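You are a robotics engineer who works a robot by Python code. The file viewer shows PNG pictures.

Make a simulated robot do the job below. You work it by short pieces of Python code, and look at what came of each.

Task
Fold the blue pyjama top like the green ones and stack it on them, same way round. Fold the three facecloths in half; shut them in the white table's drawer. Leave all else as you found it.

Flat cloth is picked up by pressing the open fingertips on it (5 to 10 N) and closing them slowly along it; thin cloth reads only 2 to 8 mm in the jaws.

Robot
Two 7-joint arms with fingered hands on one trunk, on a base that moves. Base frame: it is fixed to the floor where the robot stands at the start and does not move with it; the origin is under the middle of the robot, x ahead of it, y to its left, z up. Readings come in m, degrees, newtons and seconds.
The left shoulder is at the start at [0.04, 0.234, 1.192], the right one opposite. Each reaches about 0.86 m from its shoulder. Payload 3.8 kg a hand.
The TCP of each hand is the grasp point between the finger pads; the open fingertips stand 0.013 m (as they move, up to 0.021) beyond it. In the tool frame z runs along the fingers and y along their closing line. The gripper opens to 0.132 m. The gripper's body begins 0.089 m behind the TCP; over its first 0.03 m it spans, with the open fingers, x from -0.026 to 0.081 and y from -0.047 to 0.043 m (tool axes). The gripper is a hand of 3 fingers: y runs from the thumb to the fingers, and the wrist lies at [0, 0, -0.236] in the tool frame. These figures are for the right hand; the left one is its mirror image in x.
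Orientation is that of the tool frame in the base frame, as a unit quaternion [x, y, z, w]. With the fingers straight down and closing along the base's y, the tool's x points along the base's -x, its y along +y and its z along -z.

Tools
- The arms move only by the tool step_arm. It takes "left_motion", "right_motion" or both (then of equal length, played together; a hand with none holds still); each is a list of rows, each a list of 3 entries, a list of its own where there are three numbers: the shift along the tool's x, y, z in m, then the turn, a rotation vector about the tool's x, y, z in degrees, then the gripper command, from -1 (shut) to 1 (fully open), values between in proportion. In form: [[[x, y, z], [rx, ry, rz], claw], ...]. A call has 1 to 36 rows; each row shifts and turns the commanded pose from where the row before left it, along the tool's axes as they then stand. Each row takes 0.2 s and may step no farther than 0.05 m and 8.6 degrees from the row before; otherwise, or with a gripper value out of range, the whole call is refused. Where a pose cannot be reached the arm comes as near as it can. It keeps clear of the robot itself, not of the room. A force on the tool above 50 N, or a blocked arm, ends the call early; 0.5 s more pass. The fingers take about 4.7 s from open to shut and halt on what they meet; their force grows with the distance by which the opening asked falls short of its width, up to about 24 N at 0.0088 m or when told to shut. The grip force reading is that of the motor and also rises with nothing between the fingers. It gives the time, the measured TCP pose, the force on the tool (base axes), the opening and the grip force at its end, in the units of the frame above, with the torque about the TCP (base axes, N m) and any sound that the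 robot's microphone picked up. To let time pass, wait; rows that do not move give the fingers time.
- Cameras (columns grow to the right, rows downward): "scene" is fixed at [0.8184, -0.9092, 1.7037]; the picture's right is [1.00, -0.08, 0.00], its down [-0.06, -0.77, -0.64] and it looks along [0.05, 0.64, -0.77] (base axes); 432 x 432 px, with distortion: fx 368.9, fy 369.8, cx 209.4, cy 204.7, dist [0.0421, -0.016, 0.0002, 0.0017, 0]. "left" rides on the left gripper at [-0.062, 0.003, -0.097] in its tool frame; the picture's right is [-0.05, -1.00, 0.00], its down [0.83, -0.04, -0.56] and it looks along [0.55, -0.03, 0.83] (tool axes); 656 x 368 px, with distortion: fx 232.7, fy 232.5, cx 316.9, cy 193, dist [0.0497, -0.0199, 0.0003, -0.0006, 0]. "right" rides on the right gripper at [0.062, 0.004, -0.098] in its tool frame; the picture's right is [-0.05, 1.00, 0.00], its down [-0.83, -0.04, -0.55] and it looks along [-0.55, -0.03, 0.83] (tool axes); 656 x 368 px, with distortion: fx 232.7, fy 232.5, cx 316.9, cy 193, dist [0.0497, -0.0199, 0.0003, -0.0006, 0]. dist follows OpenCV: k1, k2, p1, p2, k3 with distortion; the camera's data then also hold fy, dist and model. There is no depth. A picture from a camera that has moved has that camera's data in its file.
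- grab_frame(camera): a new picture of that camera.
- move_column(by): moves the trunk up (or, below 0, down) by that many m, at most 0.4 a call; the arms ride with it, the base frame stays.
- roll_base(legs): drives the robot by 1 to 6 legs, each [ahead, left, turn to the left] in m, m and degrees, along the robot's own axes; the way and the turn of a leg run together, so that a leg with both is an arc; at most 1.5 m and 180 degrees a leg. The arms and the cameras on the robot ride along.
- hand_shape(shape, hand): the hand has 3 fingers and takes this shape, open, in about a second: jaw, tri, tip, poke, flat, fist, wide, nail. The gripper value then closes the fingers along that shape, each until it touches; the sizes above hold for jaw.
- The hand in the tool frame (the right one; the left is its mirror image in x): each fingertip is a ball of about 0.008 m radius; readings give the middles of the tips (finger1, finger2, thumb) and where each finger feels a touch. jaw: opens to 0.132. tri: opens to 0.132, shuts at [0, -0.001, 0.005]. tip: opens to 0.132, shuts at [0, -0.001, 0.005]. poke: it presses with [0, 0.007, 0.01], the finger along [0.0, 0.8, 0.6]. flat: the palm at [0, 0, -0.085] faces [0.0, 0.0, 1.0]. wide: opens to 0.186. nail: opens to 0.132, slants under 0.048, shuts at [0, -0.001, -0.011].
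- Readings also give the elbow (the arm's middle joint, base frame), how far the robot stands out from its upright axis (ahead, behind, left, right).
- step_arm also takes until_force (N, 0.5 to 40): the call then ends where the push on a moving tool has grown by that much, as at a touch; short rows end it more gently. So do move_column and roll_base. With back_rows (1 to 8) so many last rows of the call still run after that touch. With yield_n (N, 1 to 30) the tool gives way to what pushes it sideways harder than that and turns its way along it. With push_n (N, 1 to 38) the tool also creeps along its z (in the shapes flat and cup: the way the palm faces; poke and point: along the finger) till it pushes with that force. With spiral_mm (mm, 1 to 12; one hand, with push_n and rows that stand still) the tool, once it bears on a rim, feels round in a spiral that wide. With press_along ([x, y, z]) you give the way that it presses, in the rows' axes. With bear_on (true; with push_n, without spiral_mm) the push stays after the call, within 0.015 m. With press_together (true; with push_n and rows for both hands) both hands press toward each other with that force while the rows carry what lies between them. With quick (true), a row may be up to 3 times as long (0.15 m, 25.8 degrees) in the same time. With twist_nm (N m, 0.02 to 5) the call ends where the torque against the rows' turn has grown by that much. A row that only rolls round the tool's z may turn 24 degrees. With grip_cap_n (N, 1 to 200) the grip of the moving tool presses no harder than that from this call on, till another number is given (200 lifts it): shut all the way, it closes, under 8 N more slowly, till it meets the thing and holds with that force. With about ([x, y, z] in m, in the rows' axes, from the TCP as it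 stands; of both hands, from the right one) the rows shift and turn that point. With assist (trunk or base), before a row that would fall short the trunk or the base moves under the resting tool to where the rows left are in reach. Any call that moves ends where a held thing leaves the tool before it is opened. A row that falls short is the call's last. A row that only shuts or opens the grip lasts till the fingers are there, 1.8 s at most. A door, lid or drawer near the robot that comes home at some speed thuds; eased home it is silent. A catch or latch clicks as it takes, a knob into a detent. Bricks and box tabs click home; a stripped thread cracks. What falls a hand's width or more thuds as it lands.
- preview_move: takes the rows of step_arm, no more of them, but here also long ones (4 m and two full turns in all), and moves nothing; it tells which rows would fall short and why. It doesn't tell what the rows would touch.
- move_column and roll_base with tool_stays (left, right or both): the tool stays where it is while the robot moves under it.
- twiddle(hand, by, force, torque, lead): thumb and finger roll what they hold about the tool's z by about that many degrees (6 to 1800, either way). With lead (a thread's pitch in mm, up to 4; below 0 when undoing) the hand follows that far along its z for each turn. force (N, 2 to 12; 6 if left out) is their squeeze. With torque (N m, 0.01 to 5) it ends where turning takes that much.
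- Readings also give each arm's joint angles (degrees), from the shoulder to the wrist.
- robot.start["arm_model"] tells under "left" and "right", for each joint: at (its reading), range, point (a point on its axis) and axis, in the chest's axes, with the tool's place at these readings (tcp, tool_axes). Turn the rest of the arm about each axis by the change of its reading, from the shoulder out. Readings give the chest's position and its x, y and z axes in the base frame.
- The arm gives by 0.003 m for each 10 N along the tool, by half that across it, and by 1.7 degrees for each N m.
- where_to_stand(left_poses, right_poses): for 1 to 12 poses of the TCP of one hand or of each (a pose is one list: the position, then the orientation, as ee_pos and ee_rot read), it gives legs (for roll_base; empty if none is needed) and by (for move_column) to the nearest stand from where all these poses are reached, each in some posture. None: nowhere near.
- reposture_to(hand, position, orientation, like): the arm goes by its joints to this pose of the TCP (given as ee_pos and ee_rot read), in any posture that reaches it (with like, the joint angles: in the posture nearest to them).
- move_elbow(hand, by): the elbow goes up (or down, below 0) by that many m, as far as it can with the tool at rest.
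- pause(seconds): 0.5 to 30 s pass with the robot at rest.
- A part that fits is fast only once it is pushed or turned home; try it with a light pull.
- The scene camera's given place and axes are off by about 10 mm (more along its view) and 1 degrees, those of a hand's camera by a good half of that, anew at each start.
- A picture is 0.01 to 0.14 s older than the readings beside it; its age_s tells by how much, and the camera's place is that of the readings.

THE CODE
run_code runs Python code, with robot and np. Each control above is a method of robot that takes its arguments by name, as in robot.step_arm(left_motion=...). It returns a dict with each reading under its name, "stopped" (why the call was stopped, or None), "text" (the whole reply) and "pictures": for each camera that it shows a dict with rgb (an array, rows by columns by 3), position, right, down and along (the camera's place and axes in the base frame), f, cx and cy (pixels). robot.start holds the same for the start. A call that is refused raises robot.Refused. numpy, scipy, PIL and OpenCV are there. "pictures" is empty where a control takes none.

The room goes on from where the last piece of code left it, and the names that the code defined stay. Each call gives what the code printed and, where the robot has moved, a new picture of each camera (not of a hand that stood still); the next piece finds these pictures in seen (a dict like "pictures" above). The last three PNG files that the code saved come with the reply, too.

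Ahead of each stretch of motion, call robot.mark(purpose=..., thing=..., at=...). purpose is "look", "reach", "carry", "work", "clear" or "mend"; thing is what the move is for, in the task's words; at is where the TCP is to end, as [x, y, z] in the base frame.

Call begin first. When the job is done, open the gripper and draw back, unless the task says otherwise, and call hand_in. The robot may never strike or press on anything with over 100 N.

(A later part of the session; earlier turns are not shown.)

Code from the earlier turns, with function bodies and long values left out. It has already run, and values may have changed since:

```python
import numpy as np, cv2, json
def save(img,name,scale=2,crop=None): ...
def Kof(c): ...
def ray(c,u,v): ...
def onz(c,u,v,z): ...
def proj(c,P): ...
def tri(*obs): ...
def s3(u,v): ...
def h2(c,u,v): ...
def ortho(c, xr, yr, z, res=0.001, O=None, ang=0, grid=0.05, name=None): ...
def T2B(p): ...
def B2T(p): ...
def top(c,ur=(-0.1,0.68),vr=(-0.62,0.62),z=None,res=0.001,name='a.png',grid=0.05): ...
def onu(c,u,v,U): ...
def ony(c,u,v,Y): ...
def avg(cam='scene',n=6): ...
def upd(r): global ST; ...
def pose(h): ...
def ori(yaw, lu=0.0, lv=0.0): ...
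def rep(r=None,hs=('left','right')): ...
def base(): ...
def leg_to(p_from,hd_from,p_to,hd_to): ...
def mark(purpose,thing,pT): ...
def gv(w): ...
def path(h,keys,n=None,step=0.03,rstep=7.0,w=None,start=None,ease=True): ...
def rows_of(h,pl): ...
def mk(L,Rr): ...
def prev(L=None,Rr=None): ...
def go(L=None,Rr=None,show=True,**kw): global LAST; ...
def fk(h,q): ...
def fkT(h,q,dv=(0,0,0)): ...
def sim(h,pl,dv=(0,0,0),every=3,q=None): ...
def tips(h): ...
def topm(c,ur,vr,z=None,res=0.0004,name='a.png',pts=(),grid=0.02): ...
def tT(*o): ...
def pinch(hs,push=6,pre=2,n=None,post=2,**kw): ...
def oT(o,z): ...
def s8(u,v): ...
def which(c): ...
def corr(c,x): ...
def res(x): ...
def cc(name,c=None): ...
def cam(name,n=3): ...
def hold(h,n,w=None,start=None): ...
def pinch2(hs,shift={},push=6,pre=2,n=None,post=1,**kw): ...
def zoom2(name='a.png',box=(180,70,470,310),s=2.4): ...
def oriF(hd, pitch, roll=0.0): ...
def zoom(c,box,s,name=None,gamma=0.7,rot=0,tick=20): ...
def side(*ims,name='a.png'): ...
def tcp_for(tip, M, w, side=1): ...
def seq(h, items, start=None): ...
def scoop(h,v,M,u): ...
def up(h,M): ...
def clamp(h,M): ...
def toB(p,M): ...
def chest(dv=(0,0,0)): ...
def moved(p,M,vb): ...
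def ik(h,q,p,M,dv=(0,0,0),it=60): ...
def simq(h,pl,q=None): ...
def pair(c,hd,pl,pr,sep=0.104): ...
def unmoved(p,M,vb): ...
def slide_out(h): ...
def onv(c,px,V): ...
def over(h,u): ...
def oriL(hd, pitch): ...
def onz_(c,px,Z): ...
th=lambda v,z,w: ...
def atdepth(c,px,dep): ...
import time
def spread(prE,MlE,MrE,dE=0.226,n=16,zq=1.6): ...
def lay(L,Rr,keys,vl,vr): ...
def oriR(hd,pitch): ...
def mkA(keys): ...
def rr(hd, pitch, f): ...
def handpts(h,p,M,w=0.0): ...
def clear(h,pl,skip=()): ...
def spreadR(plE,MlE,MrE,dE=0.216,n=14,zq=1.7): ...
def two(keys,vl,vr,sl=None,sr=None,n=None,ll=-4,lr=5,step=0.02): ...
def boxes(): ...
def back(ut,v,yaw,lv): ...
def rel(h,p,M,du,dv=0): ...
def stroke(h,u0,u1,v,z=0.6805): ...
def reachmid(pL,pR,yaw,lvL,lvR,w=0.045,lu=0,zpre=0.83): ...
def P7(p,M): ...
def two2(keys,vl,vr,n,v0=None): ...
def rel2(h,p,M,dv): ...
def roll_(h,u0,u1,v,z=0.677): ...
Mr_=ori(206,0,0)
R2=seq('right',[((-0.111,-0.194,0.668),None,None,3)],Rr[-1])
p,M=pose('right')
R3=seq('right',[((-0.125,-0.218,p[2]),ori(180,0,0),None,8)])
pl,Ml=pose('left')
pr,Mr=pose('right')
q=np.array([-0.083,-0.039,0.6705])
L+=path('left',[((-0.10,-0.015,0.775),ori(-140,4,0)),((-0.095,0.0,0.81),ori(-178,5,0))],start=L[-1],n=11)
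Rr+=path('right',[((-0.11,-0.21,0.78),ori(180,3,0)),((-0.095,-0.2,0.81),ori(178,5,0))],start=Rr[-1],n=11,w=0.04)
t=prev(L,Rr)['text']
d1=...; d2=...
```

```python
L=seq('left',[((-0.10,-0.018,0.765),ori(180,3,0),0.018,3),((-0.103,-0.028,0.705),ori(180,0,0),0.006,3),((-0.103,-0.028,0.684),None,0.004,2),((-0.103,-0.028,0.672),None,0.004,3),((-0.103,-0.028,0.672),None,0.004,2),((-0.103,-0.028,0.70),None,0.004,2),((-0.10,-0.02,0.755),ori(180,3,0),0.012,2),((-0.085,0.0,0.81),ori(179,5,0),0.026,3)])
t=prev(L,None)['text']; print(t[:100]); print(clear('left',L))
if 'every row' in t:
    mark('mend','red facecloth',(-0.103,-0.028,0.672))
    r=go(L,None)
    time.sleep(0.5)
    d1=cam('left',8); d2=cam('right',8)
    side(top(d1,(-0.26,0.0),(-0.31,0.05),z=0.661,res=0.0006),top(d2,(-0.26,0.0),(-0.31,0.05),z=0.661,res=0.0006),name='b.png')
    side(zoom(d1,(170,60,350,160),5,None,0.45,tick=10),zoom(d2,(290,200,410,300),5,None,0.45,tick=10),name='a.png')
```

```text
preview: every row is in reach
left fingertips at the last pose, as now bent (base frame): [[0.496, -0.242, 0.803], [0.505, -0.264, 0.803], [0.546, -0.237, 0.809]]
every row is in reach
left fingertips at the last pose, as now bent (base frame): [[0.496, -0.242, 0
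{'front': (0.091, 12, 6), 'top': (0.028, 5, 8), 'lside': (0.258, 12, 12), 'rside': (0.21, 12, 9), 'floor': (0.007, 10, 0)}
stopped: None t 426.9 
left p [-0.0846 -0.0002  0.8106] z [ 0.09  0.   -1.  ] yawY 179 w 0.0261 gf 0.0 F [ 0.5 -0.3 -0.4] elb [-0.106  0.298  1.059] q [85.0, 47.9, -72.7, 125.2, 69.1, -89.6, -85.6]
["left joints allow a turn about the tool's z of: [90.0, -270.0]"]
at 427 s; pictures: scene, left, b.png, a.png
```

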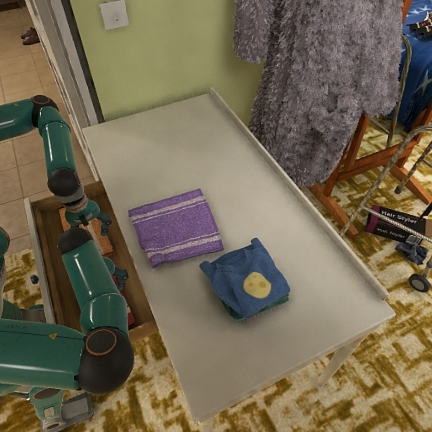

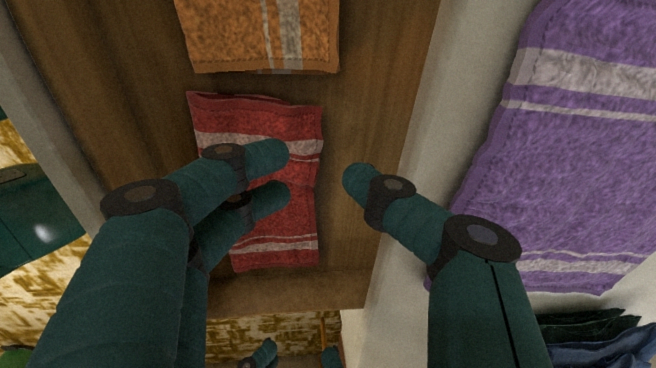

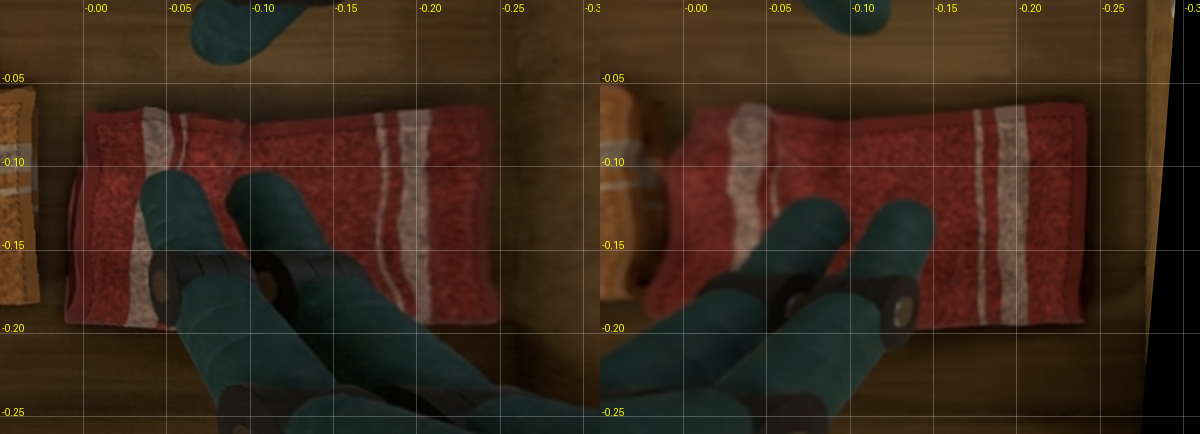

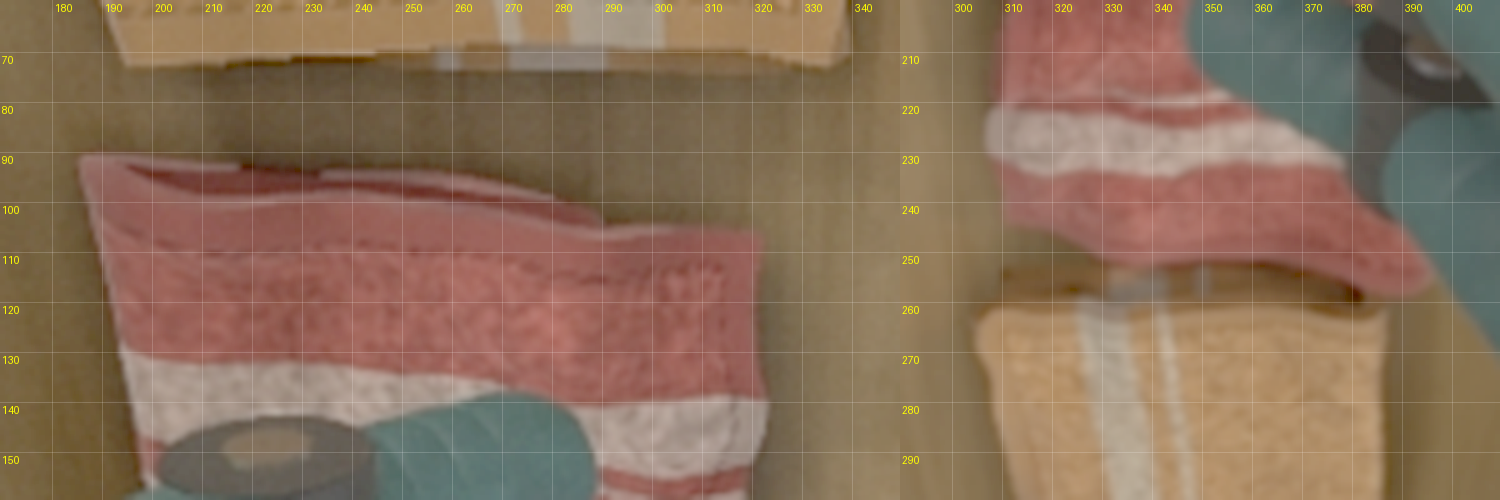

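```python
L,Rr=reachmid((0.16,0.052),(0.148,-0.158),177,-3,3,w=0.036,zpre=0.85)
L2=seq('left',[((0.16,0.052,0.775),ori(177,0,0),None,2)],L[-1]); R2=seq('right',[((0.148,-0.158,0.775),ori(177,0,0),None,2)],Rr[-1])
t=prev(L+L2,Rr+R2)['text']; print(t[:200])
if 'every row' in t:
    mark('reach','purple facecloth',(0.154,-0.053,0.78))
    r=go(L,Rr)
    time.sleep(0.4)
    d1=cam('left',4); d2=cam('right',4)
    side(top(d1,(-0.02,0.34),(-0.25,0.12),z=0.765,res=0.0006),top(d2,(-0.02,0.34),(-0.25,0.12),z=0.765,res=0.0006))
```

```text
preview: every row is in reach
left fingertips at the last pose, as now bent (base frame): [[0.71, -0.104, 0.77], [0.717, -0.128, 0.77], [0.754, -0.103, 0.771]]
right fingertips at the last pose, as now bent (base frame): [[0.772, -0.33, 0.77], [0.765, -0.307, 0.77], [0.823, -0.301, 0.771]]
every row is in reach
left fingertips at the last pose, as now bent (base frame): [[0.71, -0.104, 0.77], [0.717, -0.128, 0.77], [0.754, -0.103, 0.771]]
right fingertips at the last pose, as now bent (
stopped: None t 429.6 
left p [0.16   0.052  0.8496] z [ 0.   -0.05 -1.  ] yawY 177 w 0.0357 gf 0.0 F [ 0.8 -0.6 -0.3] elb [-0.079  0.245  1.095] q [94.6, 40.3, -66.0, 63.3, 84.2, -86.8, -140.3]
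right p [ 0.1477 -0.1579  0.8504] z [ 0.    0.05 -1.  ] yawY 177 w 0.0351 gf 0.2 F [-0.3  0.3  0.4] elb [-0.073 -0.369  1.121] q [101.7, 36.6, -78.0, 63.1, -87.5, 81.0, 50.4]
["left joints allow a turn about the tool's z of: [30.0, -310.0]", "right joints allow a turn about the tool's z of: [120.0, -220.0]"]
at 430 s; pictures: scene, right, left, a.png
```

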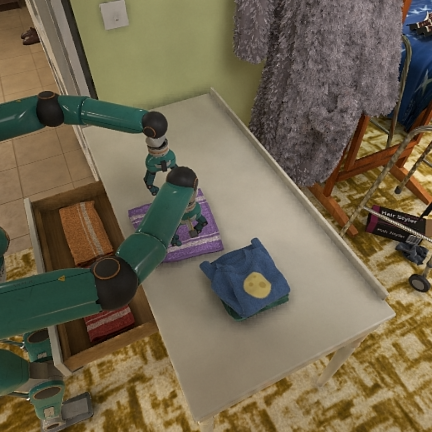

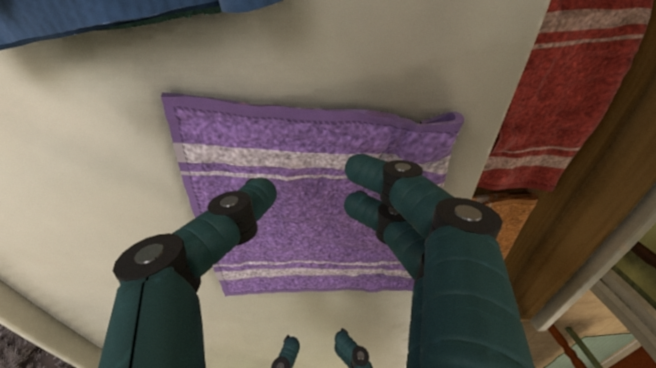

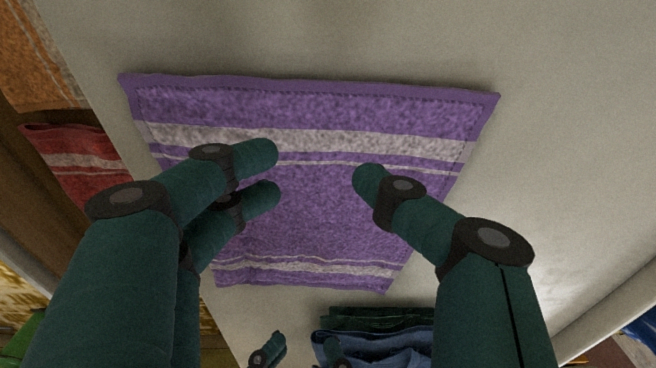

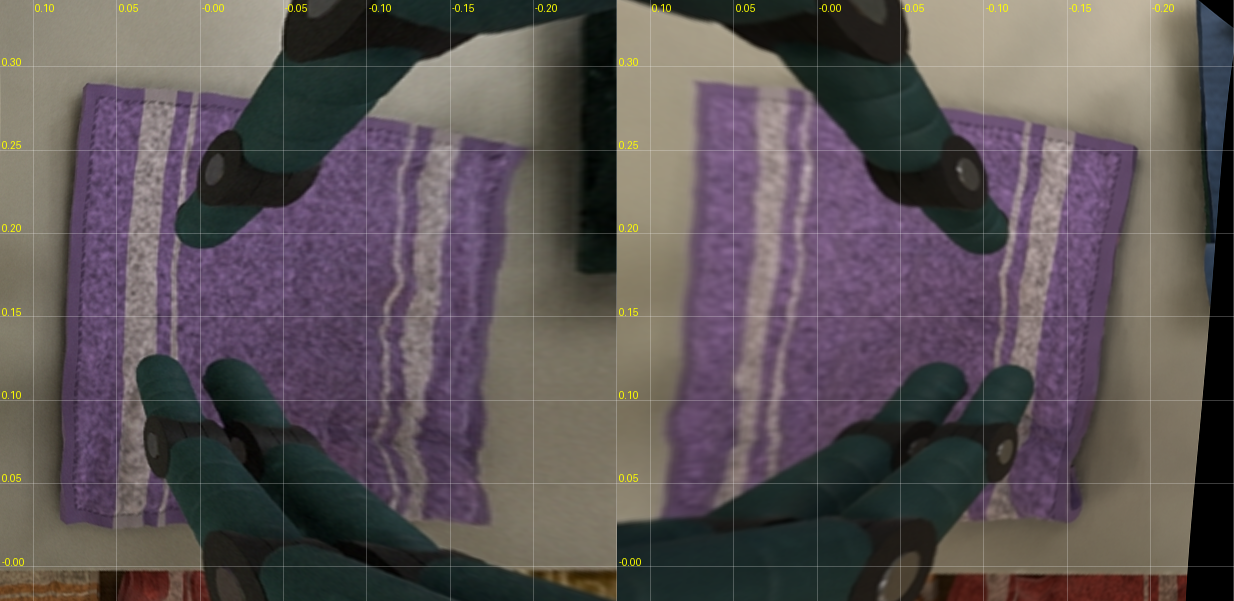

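```python
L=seq('left',[((0.1605,0.057,0.81),ori(175,0,0),0.035,2),((0.1605,0.0575,0.782),ori(174.5,0,0),0.034,3)])
Rr=seq('right',[((0.135,-0.153,0.81),ori(172.5,0,-1),0.035,2),((0.1327,-0.152,0.782),ori(171.5,0,-2),0.034,3)])
t=prev(L,Rr)['text']; print(t[:100])
if 'every row' in t:
    r=go(L,Rr)
    r=pinch2(['left','right'],push=6,pre=3,post=1)
    d1=cam('left',3); d2=cam('right',3)
    side(zoom(d1,(30,60,630,260),1.5,None,0.7),zoom(d2,(30,60,630,260),1.5,None,0.7))
```

```text
preview: every row is in reach
left fingertips at the last pose, as now bent (base frame): [[0.703, -0.099, 0.777], [0.709, -0.123, 0.777], [0.757, -0.097, 0.778]]
right fingertips at the last pose, as now bent (base frame): [[0.757, -0.327, 0.777], [0.752, -0.304, 0.776], [0.806, -0.304, 0.778]]
every row is in reach
left fingertips at the last pose, as now bent (base frame): [[0.703, -0.099, 0
stopped: None t 430.9 
left p [0.1611 0.0583 0.7819] z [ 0. -0. -1.] yawY 174 w 0.0345 gf 0.2 F [ 0.5 -0.3  0.1] elb [-0.08   0.23   1.067] q [91.3, 36.4, -70.6, 58.1, 81.2, -81.2, -144.7]
right p [ 0.1324 -0.1515  0.7813] z [-0.   -0.03 -1.  ] yawY 172 w 0.0342 gf 0.1 F [-0.4 -0.   0.8] elb [-0.074 -0.349  1.089] q [98.0, 31.4, -82.5, 61.4, -92.5, 77.9, 59.1]
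["left joints allow a turn about the tool's z of: [20.0, -320.0]", "right joints allow a turn about the tool's z of: [110.0, -230.0]"]
stopped: None t 435.6 
left p [0.1603 0.057  0.7758] z [ 0.   -0.01 -1.  ] yawY 174 w 0.0107 gf 23.3 F [-0.1 -0.5  5.5] elb [-0.08   0.228  1.063] q [90.7, 35.9, -70.6, 57.5, 80.8, -80.6, -145.0]
right p [ 0.1325 -0.1509  0.7753] z [-0.   -0.03 -1.  ] yawY 171 w 0.0075 gf 23.9 F [-1.3  0.4  5.2] elb [-0.073 -0.345  1.085] q [97.5, 30.7, -82.6, 60.3, -92.7, 77.4, 59.1]
["left joints allow a turn about the tool's z of: [20.0, -320.0]", "right joints allow a turn about the tool's z of: [110.0, -230.0]"]
at 436 s; pictures: scene, right, left, a.png
```

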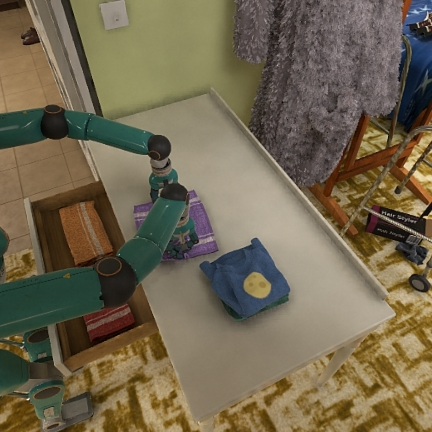

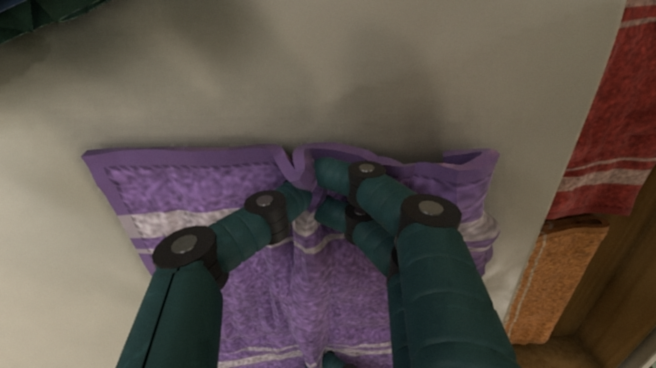

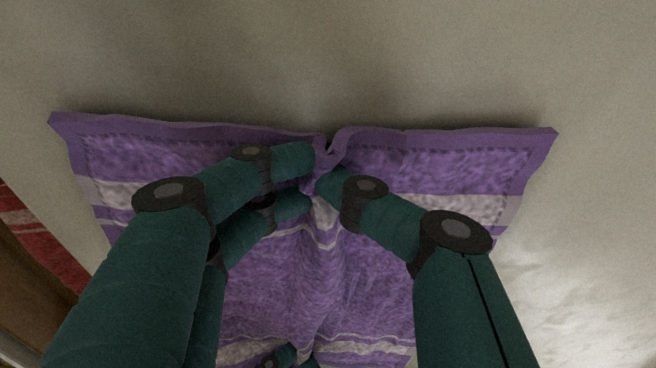

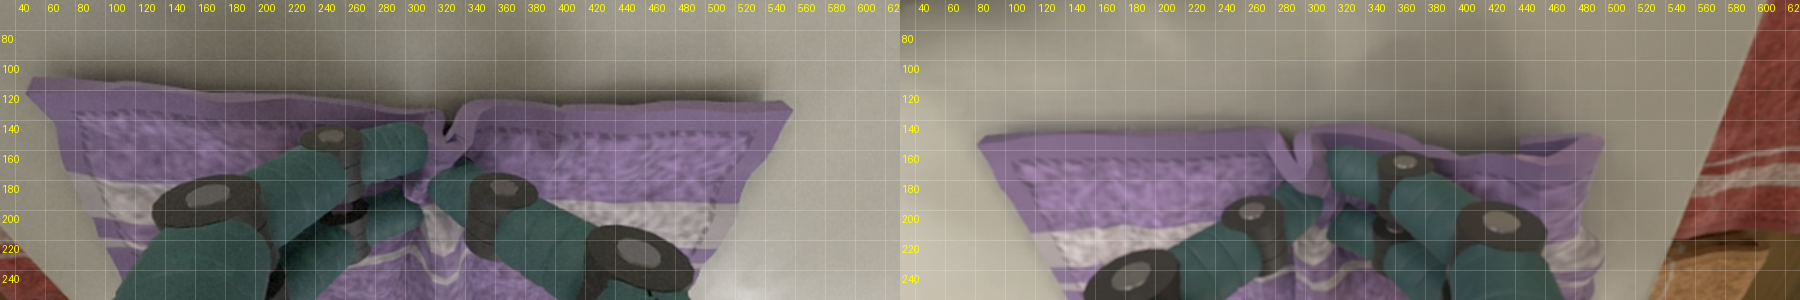

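```python
pl,Ml=pose('left'); pr,Mr=pose('right')
c0=(pl+pr)/2; dd=pl-pr; D0=np.linalg.norm(dd[:2]); a0=np.degrees(np.arctan2(dd[0],dd[1])); print(D0,a0)
def pair(c,D,a,lu,lv=1.5,ya=(0,0)):
    e=np.array([np.sin(np.radians(a)),np.cos(np.radians(a)),0]); c=np.array(c)
    return (c+e*D/2,ori(180-a+ya[0],lu,-lv)),(c-e*D/2,ori(180-a+ya[1],lu,lv))
ks=[pair(c0+[0,0,0.05],D0,a0,0,0,(1.5,-1)),pair(c0+[-0.003,0,0.118],D0+0.001,a0-1,0,1,(1,-0.5)),pair((0.10,-0.04,0.93),D0+0.001,3,3),pair((-0.015,-0.03,0.932),D0+0.001,0,5)]
L=path('left',[k[0] for k in ks],n=16); Rr=path('right',[k[1] for k in ks],n=16)
# keep both hands on the same timing
cs_=path('left',[((k[0][0]+k[1][0])/2,k[0][1]) for k in ks],n=16,start=(c0,Ml,-1))
zs=np.linspace(0,1,16); L=[];Rr=[]
for i,(c,_,g) in enumerate(cs_):
    f=np.clip((i-4)/11,0,1); f=f*f*(3-2*f); e=min(1,(i+1)/8)
    a,b=pair(c,D0+0.001*e,a0*(1-f),5*f,1.5*e,(2*(1-f),-1*(1-f))); L.append((a[0],a[1],-1)); Rr.append((b[0],b[1],-1))
t=prev(L,Rr)['text']; print(t[:100])
if 'every row' in t:
    mark('carry','purple facecloth',(-0.015,-0.03,0.932))
    r=go(L,Rr)
    time.sleep(1.0)
    d1=cam('left',3); d2=cam('right',3); cs=cam('scene',4)
    side(zoom(d1,(230,50,410,260),4,None,0.7),zoom(d2,(230,50,410,260),4,None,0.7))
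```

```text
0.20974923122624317 7.6112006936557695
preview: every row is in reach
left fingertips at the last pose, as now bent (base frame): [[0.55, -0.142, 0.926], [0.559, -0.164, 0.926], [0.569, -0.148, 0.929]]
right fingertips at the last pose, as now bent (base frame): [[0.632, -0.362, 0.924], [0.625, -0.339, 0.926], [0.642, -0.345, 0.928]]
every row is in reach
left fingertips at the last pose, as now bent (base frame): [[0.55, -0.142, 0.
stopped: None t 439.2 
left p [-0.0148  0.0738  0.9295] z [ 0.08 -0.02 -1.  ] yawY 180 w 0.009 gf 24.2 F [ 0.4 -2.4  0.1] elb [-0.134  0.36   1.14 ] q [92.7, 64.3, -60.8, 119.3, 88.5, -92.2, -104.2]
right p [-0.015  -0.136   0.9292] z [ 0.09  0.02 -1.  ] yawY 180 w 0.0067 gf 24.5 F [-0.1  2.   0.2] elb [-0.093 -0.435  1.174] q [106.9, 51.0, -74.7, 112.6, -89.6, 85.7, 84.9]
["left joints allow a turn about the tool's z of: [60.0, -270.0]", "right joints allow a turn about the tool's z of: [80.0, -250.0]"]
at 441 s; pictures: scene, right, left, a.png
```

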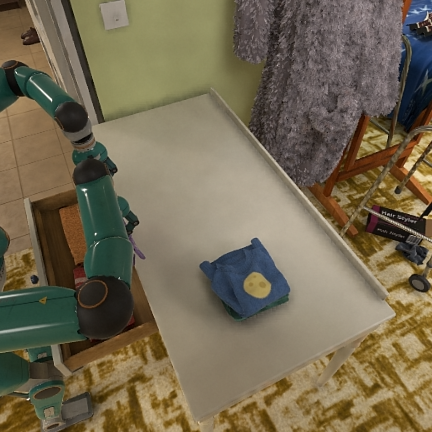

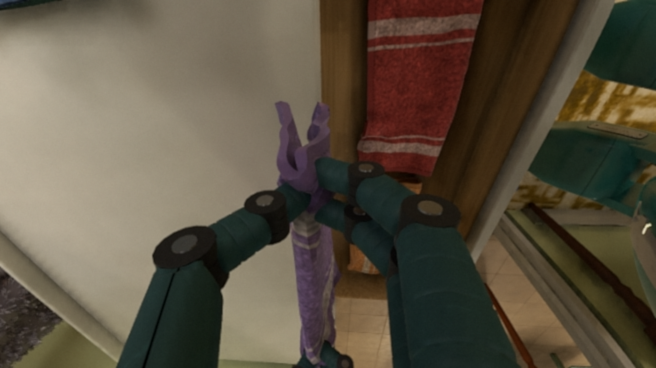

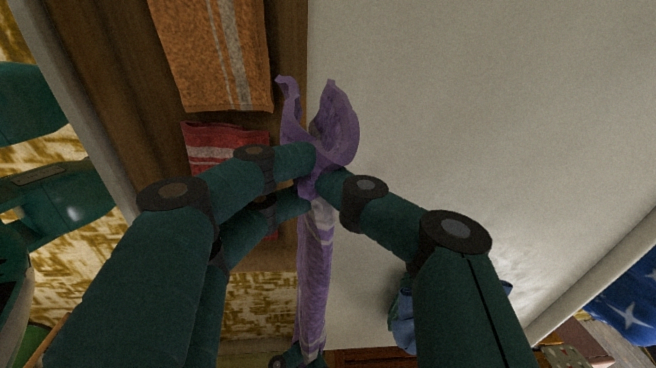

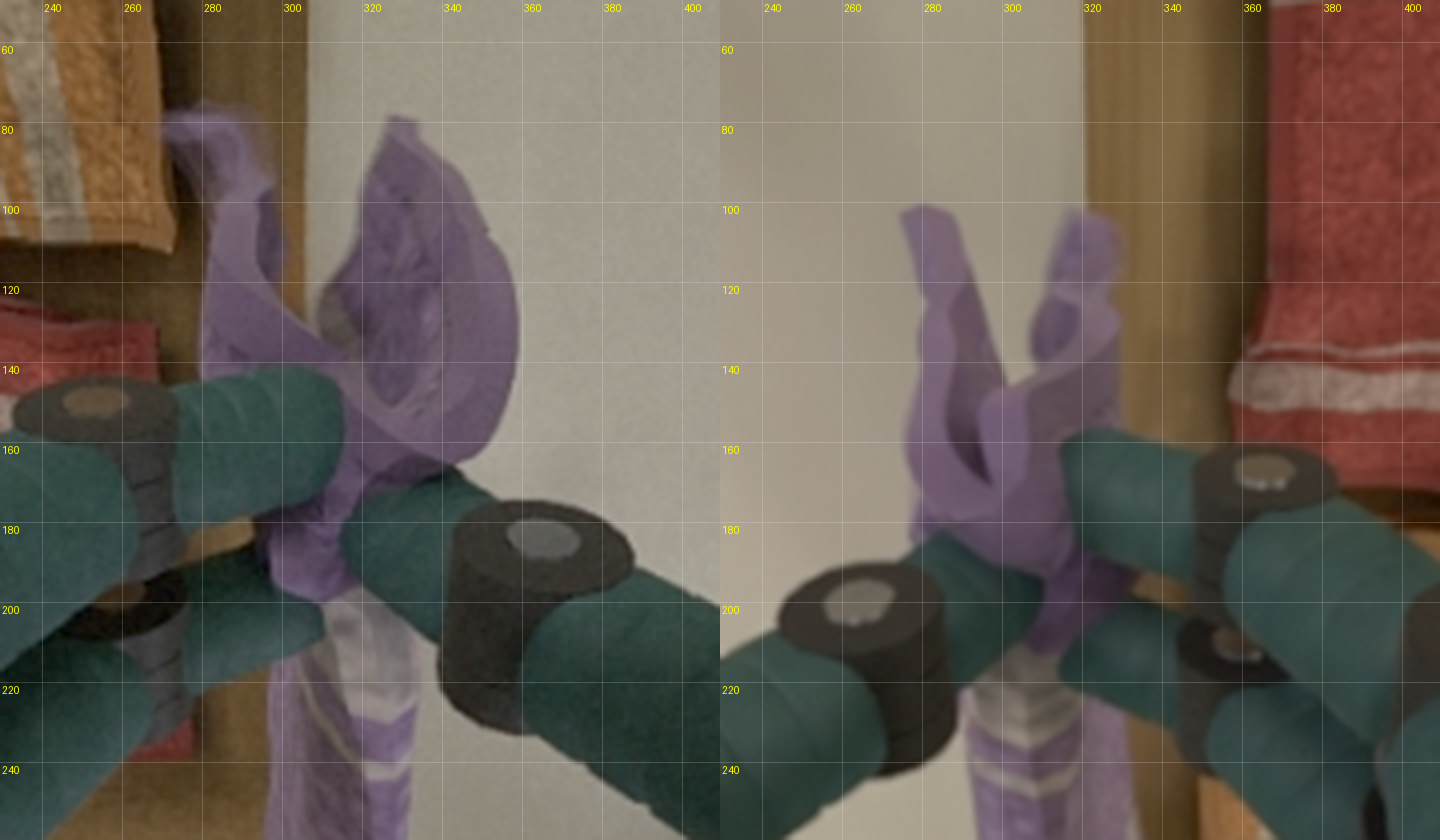

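```python
b,h=base()
mark('carry','purple facecloth',(-0.02,0.153,0.93))
r=upd(robot.roll_base(legs=[leg_to(b,h,(-0.462,b[1]+0.184),0.0)])); rep(r,['left','right']); print(base())
time.sleep(1.5)
d1=cam('left',4); d2=cam('right',4); cs=cam('scene',4)
side(top(d1,(-0.28,0.04),(-0.02,0.34),z=0.661,res=0.0006),top(d2,(-0.28,0.04),(-0.02,0.34),z=0.661,res=0.0006))
zoom(cs,(60,130,150,240),8,'b.png',0.7,tick=10)
```

```text
stopped: None t 443.9 
left p [-0.0198  0.258   0.9294] z [ 0.08 -0.02 -1.  ] yawY -180 w 0.009 gf 24.0 F [ 0.5 -2.6 -0.4] elb [-0.141  0.543  1.14 ] q [92.7, 64.3, -60.8, 119.1, 88.6, -92.2, -104.3]
right p [-0.0201  0.0481  0.9291] z [ 0.09  0.03 -1.  ] yawY -180 w 0.0067 gf 23.6 F [-0.2  2.2  0.1] elb [-0.098 -0.252  1.174] q [106.9, 50.9, -74.7, 112.6, -89.5, 85.7, 84.9]
(array([-0.4656,  0.1053]), -0.3999999999999986)
at 445 s; pictures: scene, right, left, a.png, b.png
```

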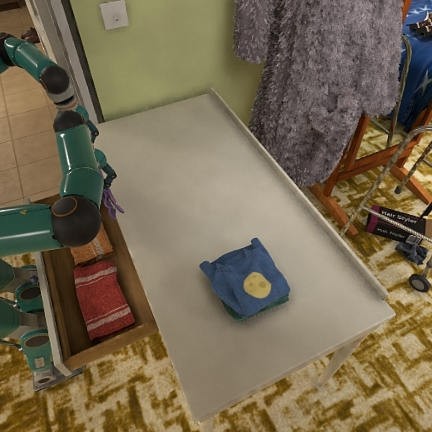

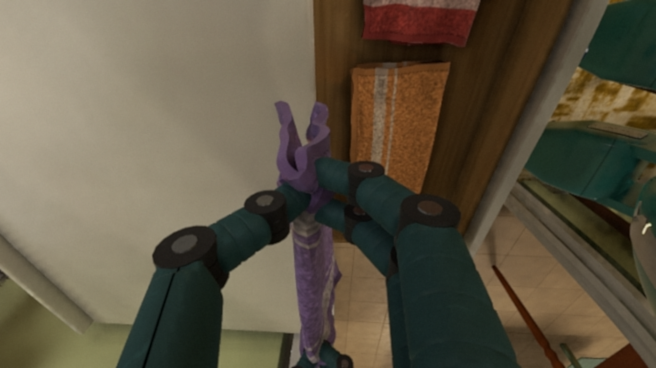

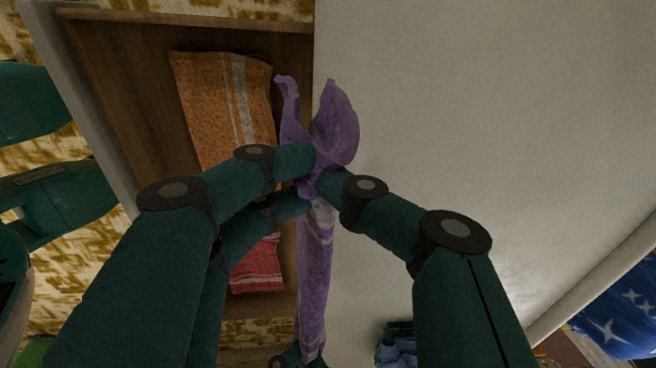

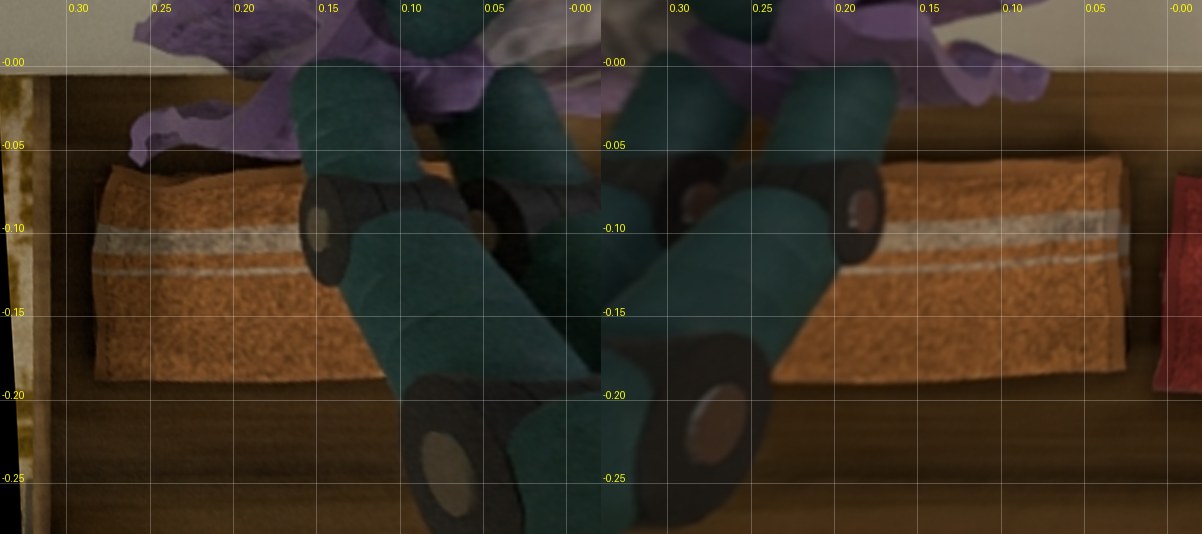

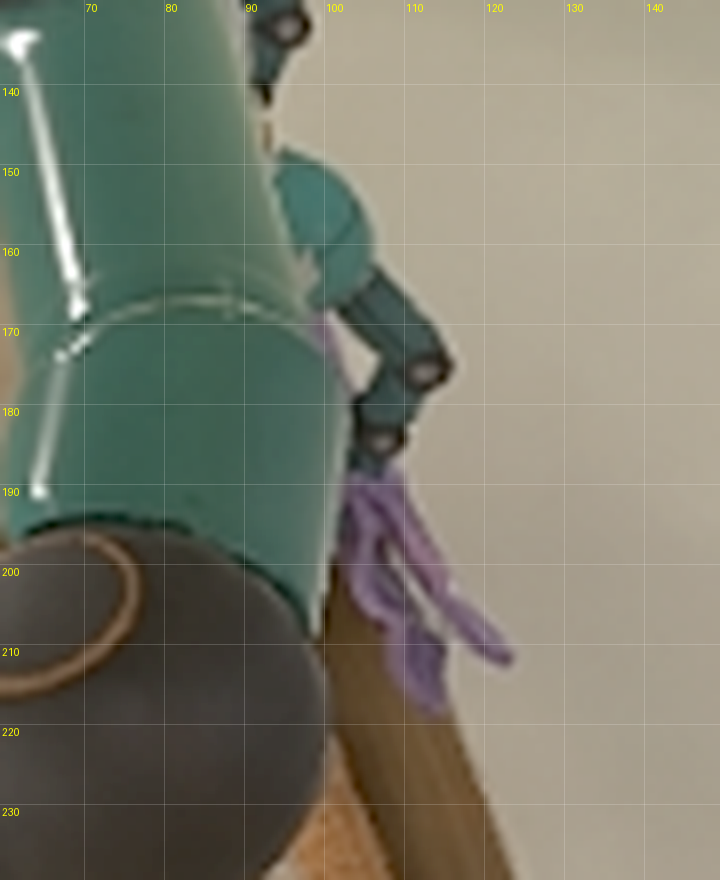

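```python
VL,VR=0.2565,0.049
keys=[(-0.058,0.885,5),(-0.05,0.825,9),(-0.037,0.788,14),(-0.07,0.769,15),(-0.11,0.744,16),(-0.145,0.714,16),(-0.169,0.690,15)]
kl=[((u,VL,z),ori(180,a,-1)) for (u,z,a) in keys]; kr=[((u,VR,z),ori(180,a,1)) for (u,z,a) in keys]
A=path('left',kl[:3],n=9); B=path('right',kr[:3],n=9)
L=A+path('left',kl[3:],n=11,start=A[-1]); Rr=B+path('right',kr[3:],n=11,start=B[-1])
t=prev(L,Rr)['text']; print(t[:200]); print(clear('left',L),clear('right',Rr))
if 'every row' in t:
    mark('carry','purple facecloth',(-0.169,0.153,0.69))
    r=go(L,Rr)
    time.sleep(0.5)
    d1=cam('left',5); d2=cam('right',5)
    side(zoom(d1,(240,70,560,220),2.8,None,0.5),zoom(d2,(80,70,400,220),2.8,None,0.55))
```

```text
preview: every row is in reach
left fingertips at the last pose, as now bent (base frame): [[0.343, -0.026, 0.685], [0.351, -0.048, 0.686], [0.36, -0.032, 0.691]]
right fingertips at the last pose, as now bent (base frame): [[0.424, -0.243, 0.684], [0.416, -0.22, 0.685], [0.433, -0.226, 0.69]]
every row is in reach
left fingertips at the last pose, as now bent (base frame): [[0.343, -0.026, 0.685], [0.351, -0.048, 0.686], [0.36, -0.032, 0.691]]
right fingertips at the last pose, as now bent
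{'front': (0.014, 19, 6), 'top': (0.019, 8, 2), 'lside': (0.028, 19, 7), 'rside': (0.493, 19, 9), 'floor': (0.023, 19, 1)} {'front': (0.014, 19, 7), 'top': (0.019, 8, 2), 'lside': (0.227, 19, 9), 'rside': (0.247, 19, 12), 'floor': (0.023, 19, 0)}
stopped: None t 449.6 
left p [-0.1692  0.2566  0.6896] z [ 0.26 -0.02 -0.97] yawY 180 w 0.0067 gf 23.9 F [ 0.2 -0.7  0.3] elb [-0.204  0.554  0.975] q [59.7, 55.5, -84.7, 137.2, 27.0, -84.5, -79.5]
right p [-0.169   0.0492  0.69  ] z [ 0.26  0.02 -0.97] yawY 180 w 0.0067 gf 24.1 F [-0.3  0.2 -0.1] elb [-0.117 -0.221  0.996] q [80.4, 35.7, -99.4, 128.5, -143.8, 84.7, 119.4]
["left joints allow a turn about the tool's z of: [150.0, -260.0]", "right joints allow a turn about the tool's z of: [90.0, -360.0]"]
at 450 s; pictures: scene, right, left, a.png
```

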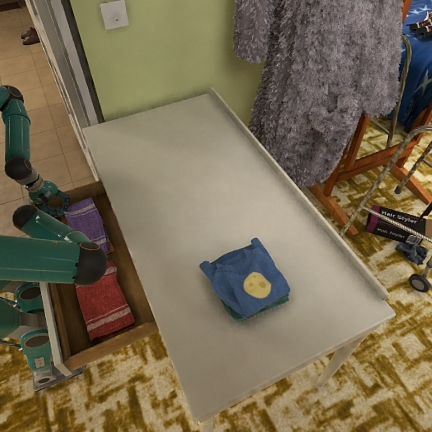

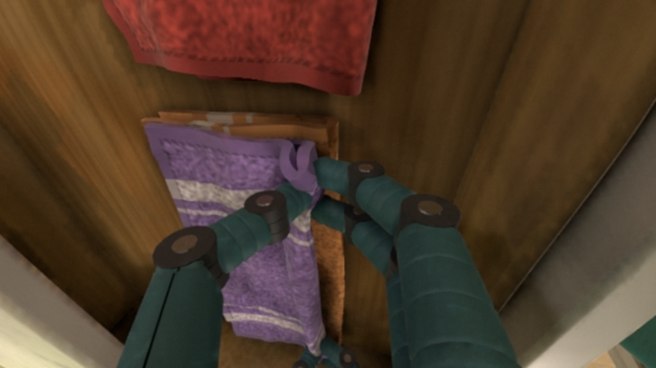

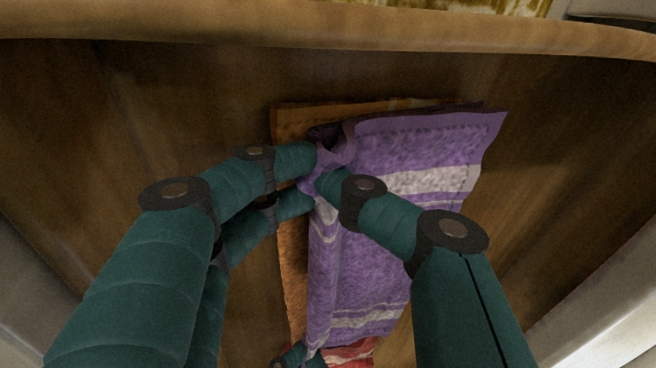

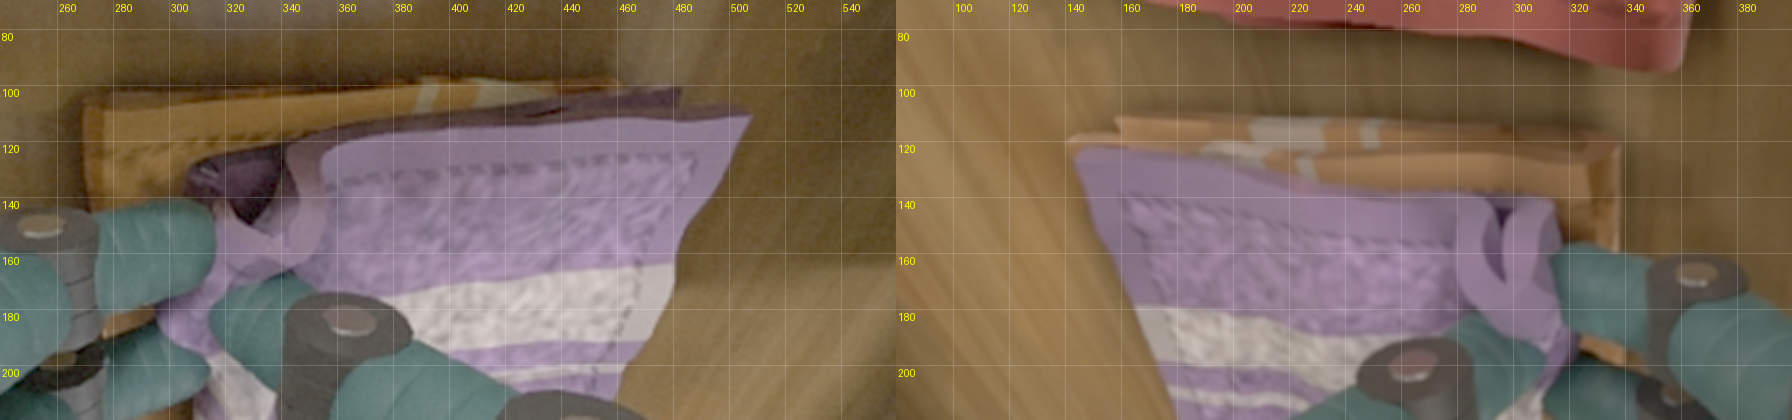

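```python
pl,Ml=pose('left'); pr,Mr=pose('right')
mark('clear','purple facecloth',(-0.14,0.153,0.81))
def rel3(h,p,M,dv):
    return seq(h,[(p+[-0.004,dv,-0.001],ori(180,12,0),0.018,3),(p+[-0.009,dv,0.001],ori(180,6,0),0.03,3),(p+[-0.015,dv,0.012],ori(180,0,0),0.03,2),(p+[-0.018,dv,0.04],ori(180,0,0),0.03,2),(p+[-0.008,dv,0.075],ori(180,2,0),0.03,1),(p+[0.03,dv*12,0.12],ori(180,5,0),0.03,3)])
L=rel3('left',pl,Ml,0.001); Rr=rel3('right',pr,Mr,-0.002)
t=prev(L,Rr)['text']; print(t[:200]); print(clear('left',L),clear('right',Rr))
if 'every row' in t:
    r=go(L,Rr)
    time.sleep(0.6)
    d1=cam('left',8); d2=cam('right',8)
    side(top(d1,(-0.26,0.0),(-0.02,0.34),z=0.671,res=0.0006),top(d2,(-0.26,0.0),(-0.02,0.34),z=0.671,res=0.0006),name='b.png')
    side(zoom(d1,(220,50,420,150),4.5,None,0.45,tick=10),zoom(d2,(210,60,410,160),4.5,None,0.5,tick=10),name='a.png')
```

```text
preview: every row is in reach
left fingertips at the last pose, as now bent (base frame): [[0.366, -0.005, 0.806], [0.375, -0.027, 0.806], [0.384, -0.011, 0.809]]
right fingertips at the last pose, as now bent (base frame): [[0.46, -0.255, 0.805], [0.452, -0.232, 0.806], [0.469, -0.238, 0.808]]
every row is in reach
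left fingertips at the last pose, as now bent (base frame): [[0.366, -0.005, 0.806], [0.375, -0.027, 0.806], [0.384, -0.011, 0.809]]
right fingertips at the last pose, as now ben
{'front': (0.005, 4, 6), 'top': (0.101, 13, 5), 'lside': (0.027, 0, 7), 'rside': (0.493, 4, 9), 'floor': (0.02, 2, 0)} {'front': (0.005, 5, 6), 'top': (0.101, 13, 5), 'lside': (0.227, 2, 9), 'rside': (0.248, 2, 12), 'floor': (0.021, 2, 0)}
stopped: None t 452.8 
left p [-0.1388  0.2681  0.8098] z [ 0.09  0.   -1.  ] yawY -180 w 0.0284 gf 0.1 F [ 0.6 -0.1  0.1] elb [-0.169  0.565  1.067] q [75.8, 64.0, -69.6, 140.8, 66.2, -88.2, -86.0]
right p [-0.1393  0.0249  0.8104] z [ 0.09 -0.   -1.  ] yawY 180 w 0.0296 gf 0.0 F [-0.3  0.   0.6] elb [-0.103 -0.262  1.098] q [93.6, 48.8, -84.6, 134.0, -110.6, 83.2, 107.6]
["left joints allow a turn about the tool's z of: [90.0, -270.0]", "right joints allow a turn about the tool's z of: [80.0, -290.0]"]
at 453 s; pictures: scene, right, left, b.png, a.png
```

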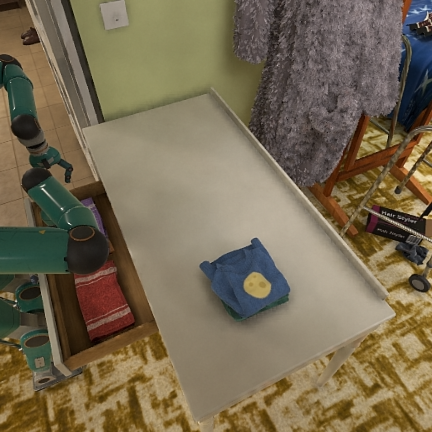

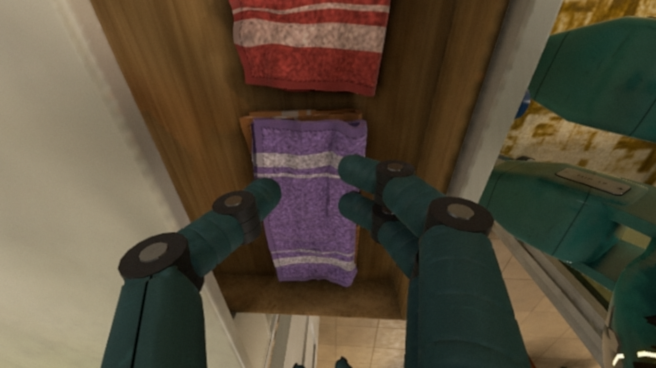

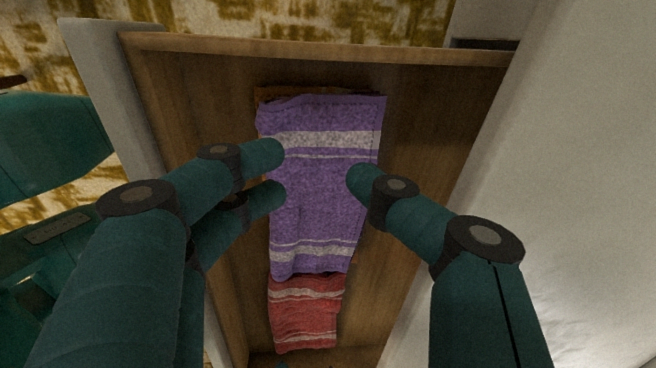

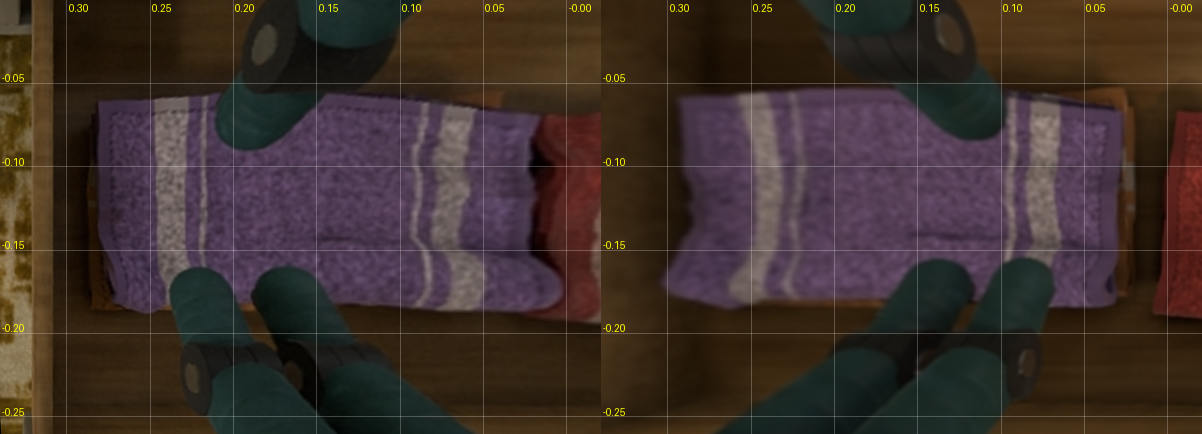

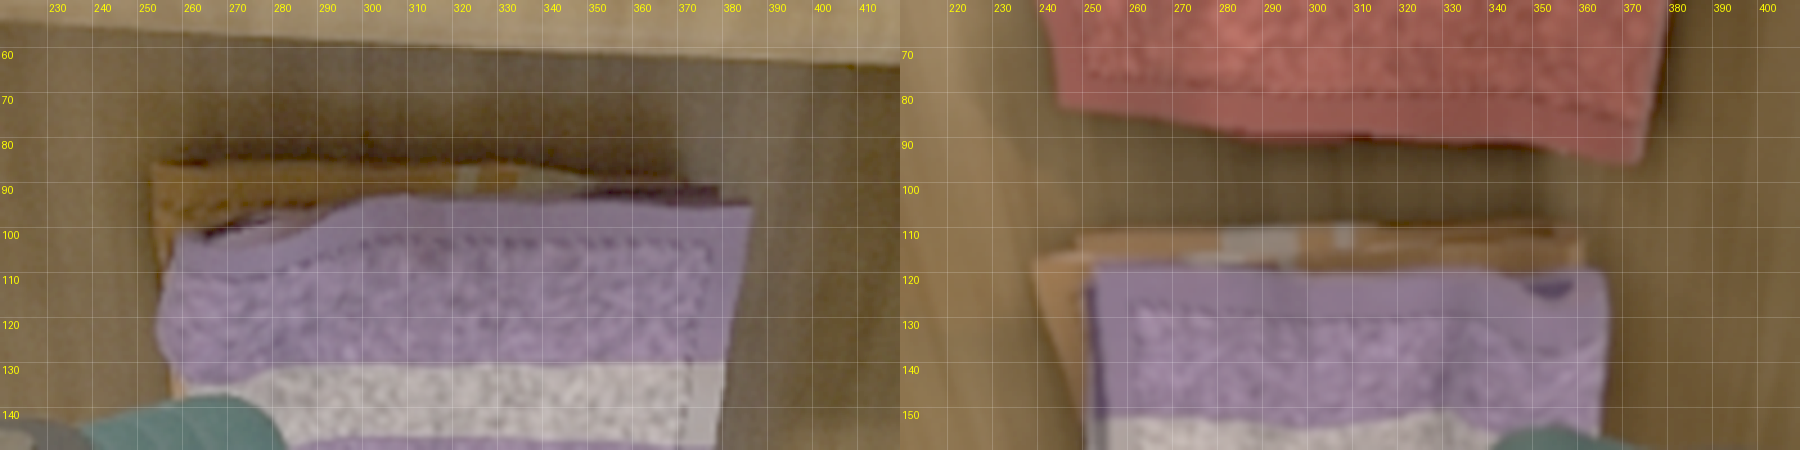

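```python
side(zoom(d1,(255,225,375,305),6,None,0.45,tick=10),zoom(d2,(260,230,380,310),6,None,0.5,tick=10),name='a.png')
print(tT((d2,355,128),(d1,281,283)), tT((d1,272,103),(d2,346,287)), tT((d2,255,119),(d1,345,272)), tT((d1,386,96),(d2,279,282)))
cs=cam('scene',8); zoom(cs,(55,240,160,360),8,'b.png',0.6,tick=10)
```

```text
(array([-0.1695,  0.0318,  0.6948]), [0.0003, 0.0003]) (array([-0.1678,  0.2763,  0.6907]), [0.0001, 0.0001]) (array([-0.072 ,  0.0262,  0.6773]), [0.0007, 0.0007]) (array([-0.0634,  0.2826,  0.6803]), [0.0012, 0.0012])
at 453 s; pictures: a.png, b.png
```

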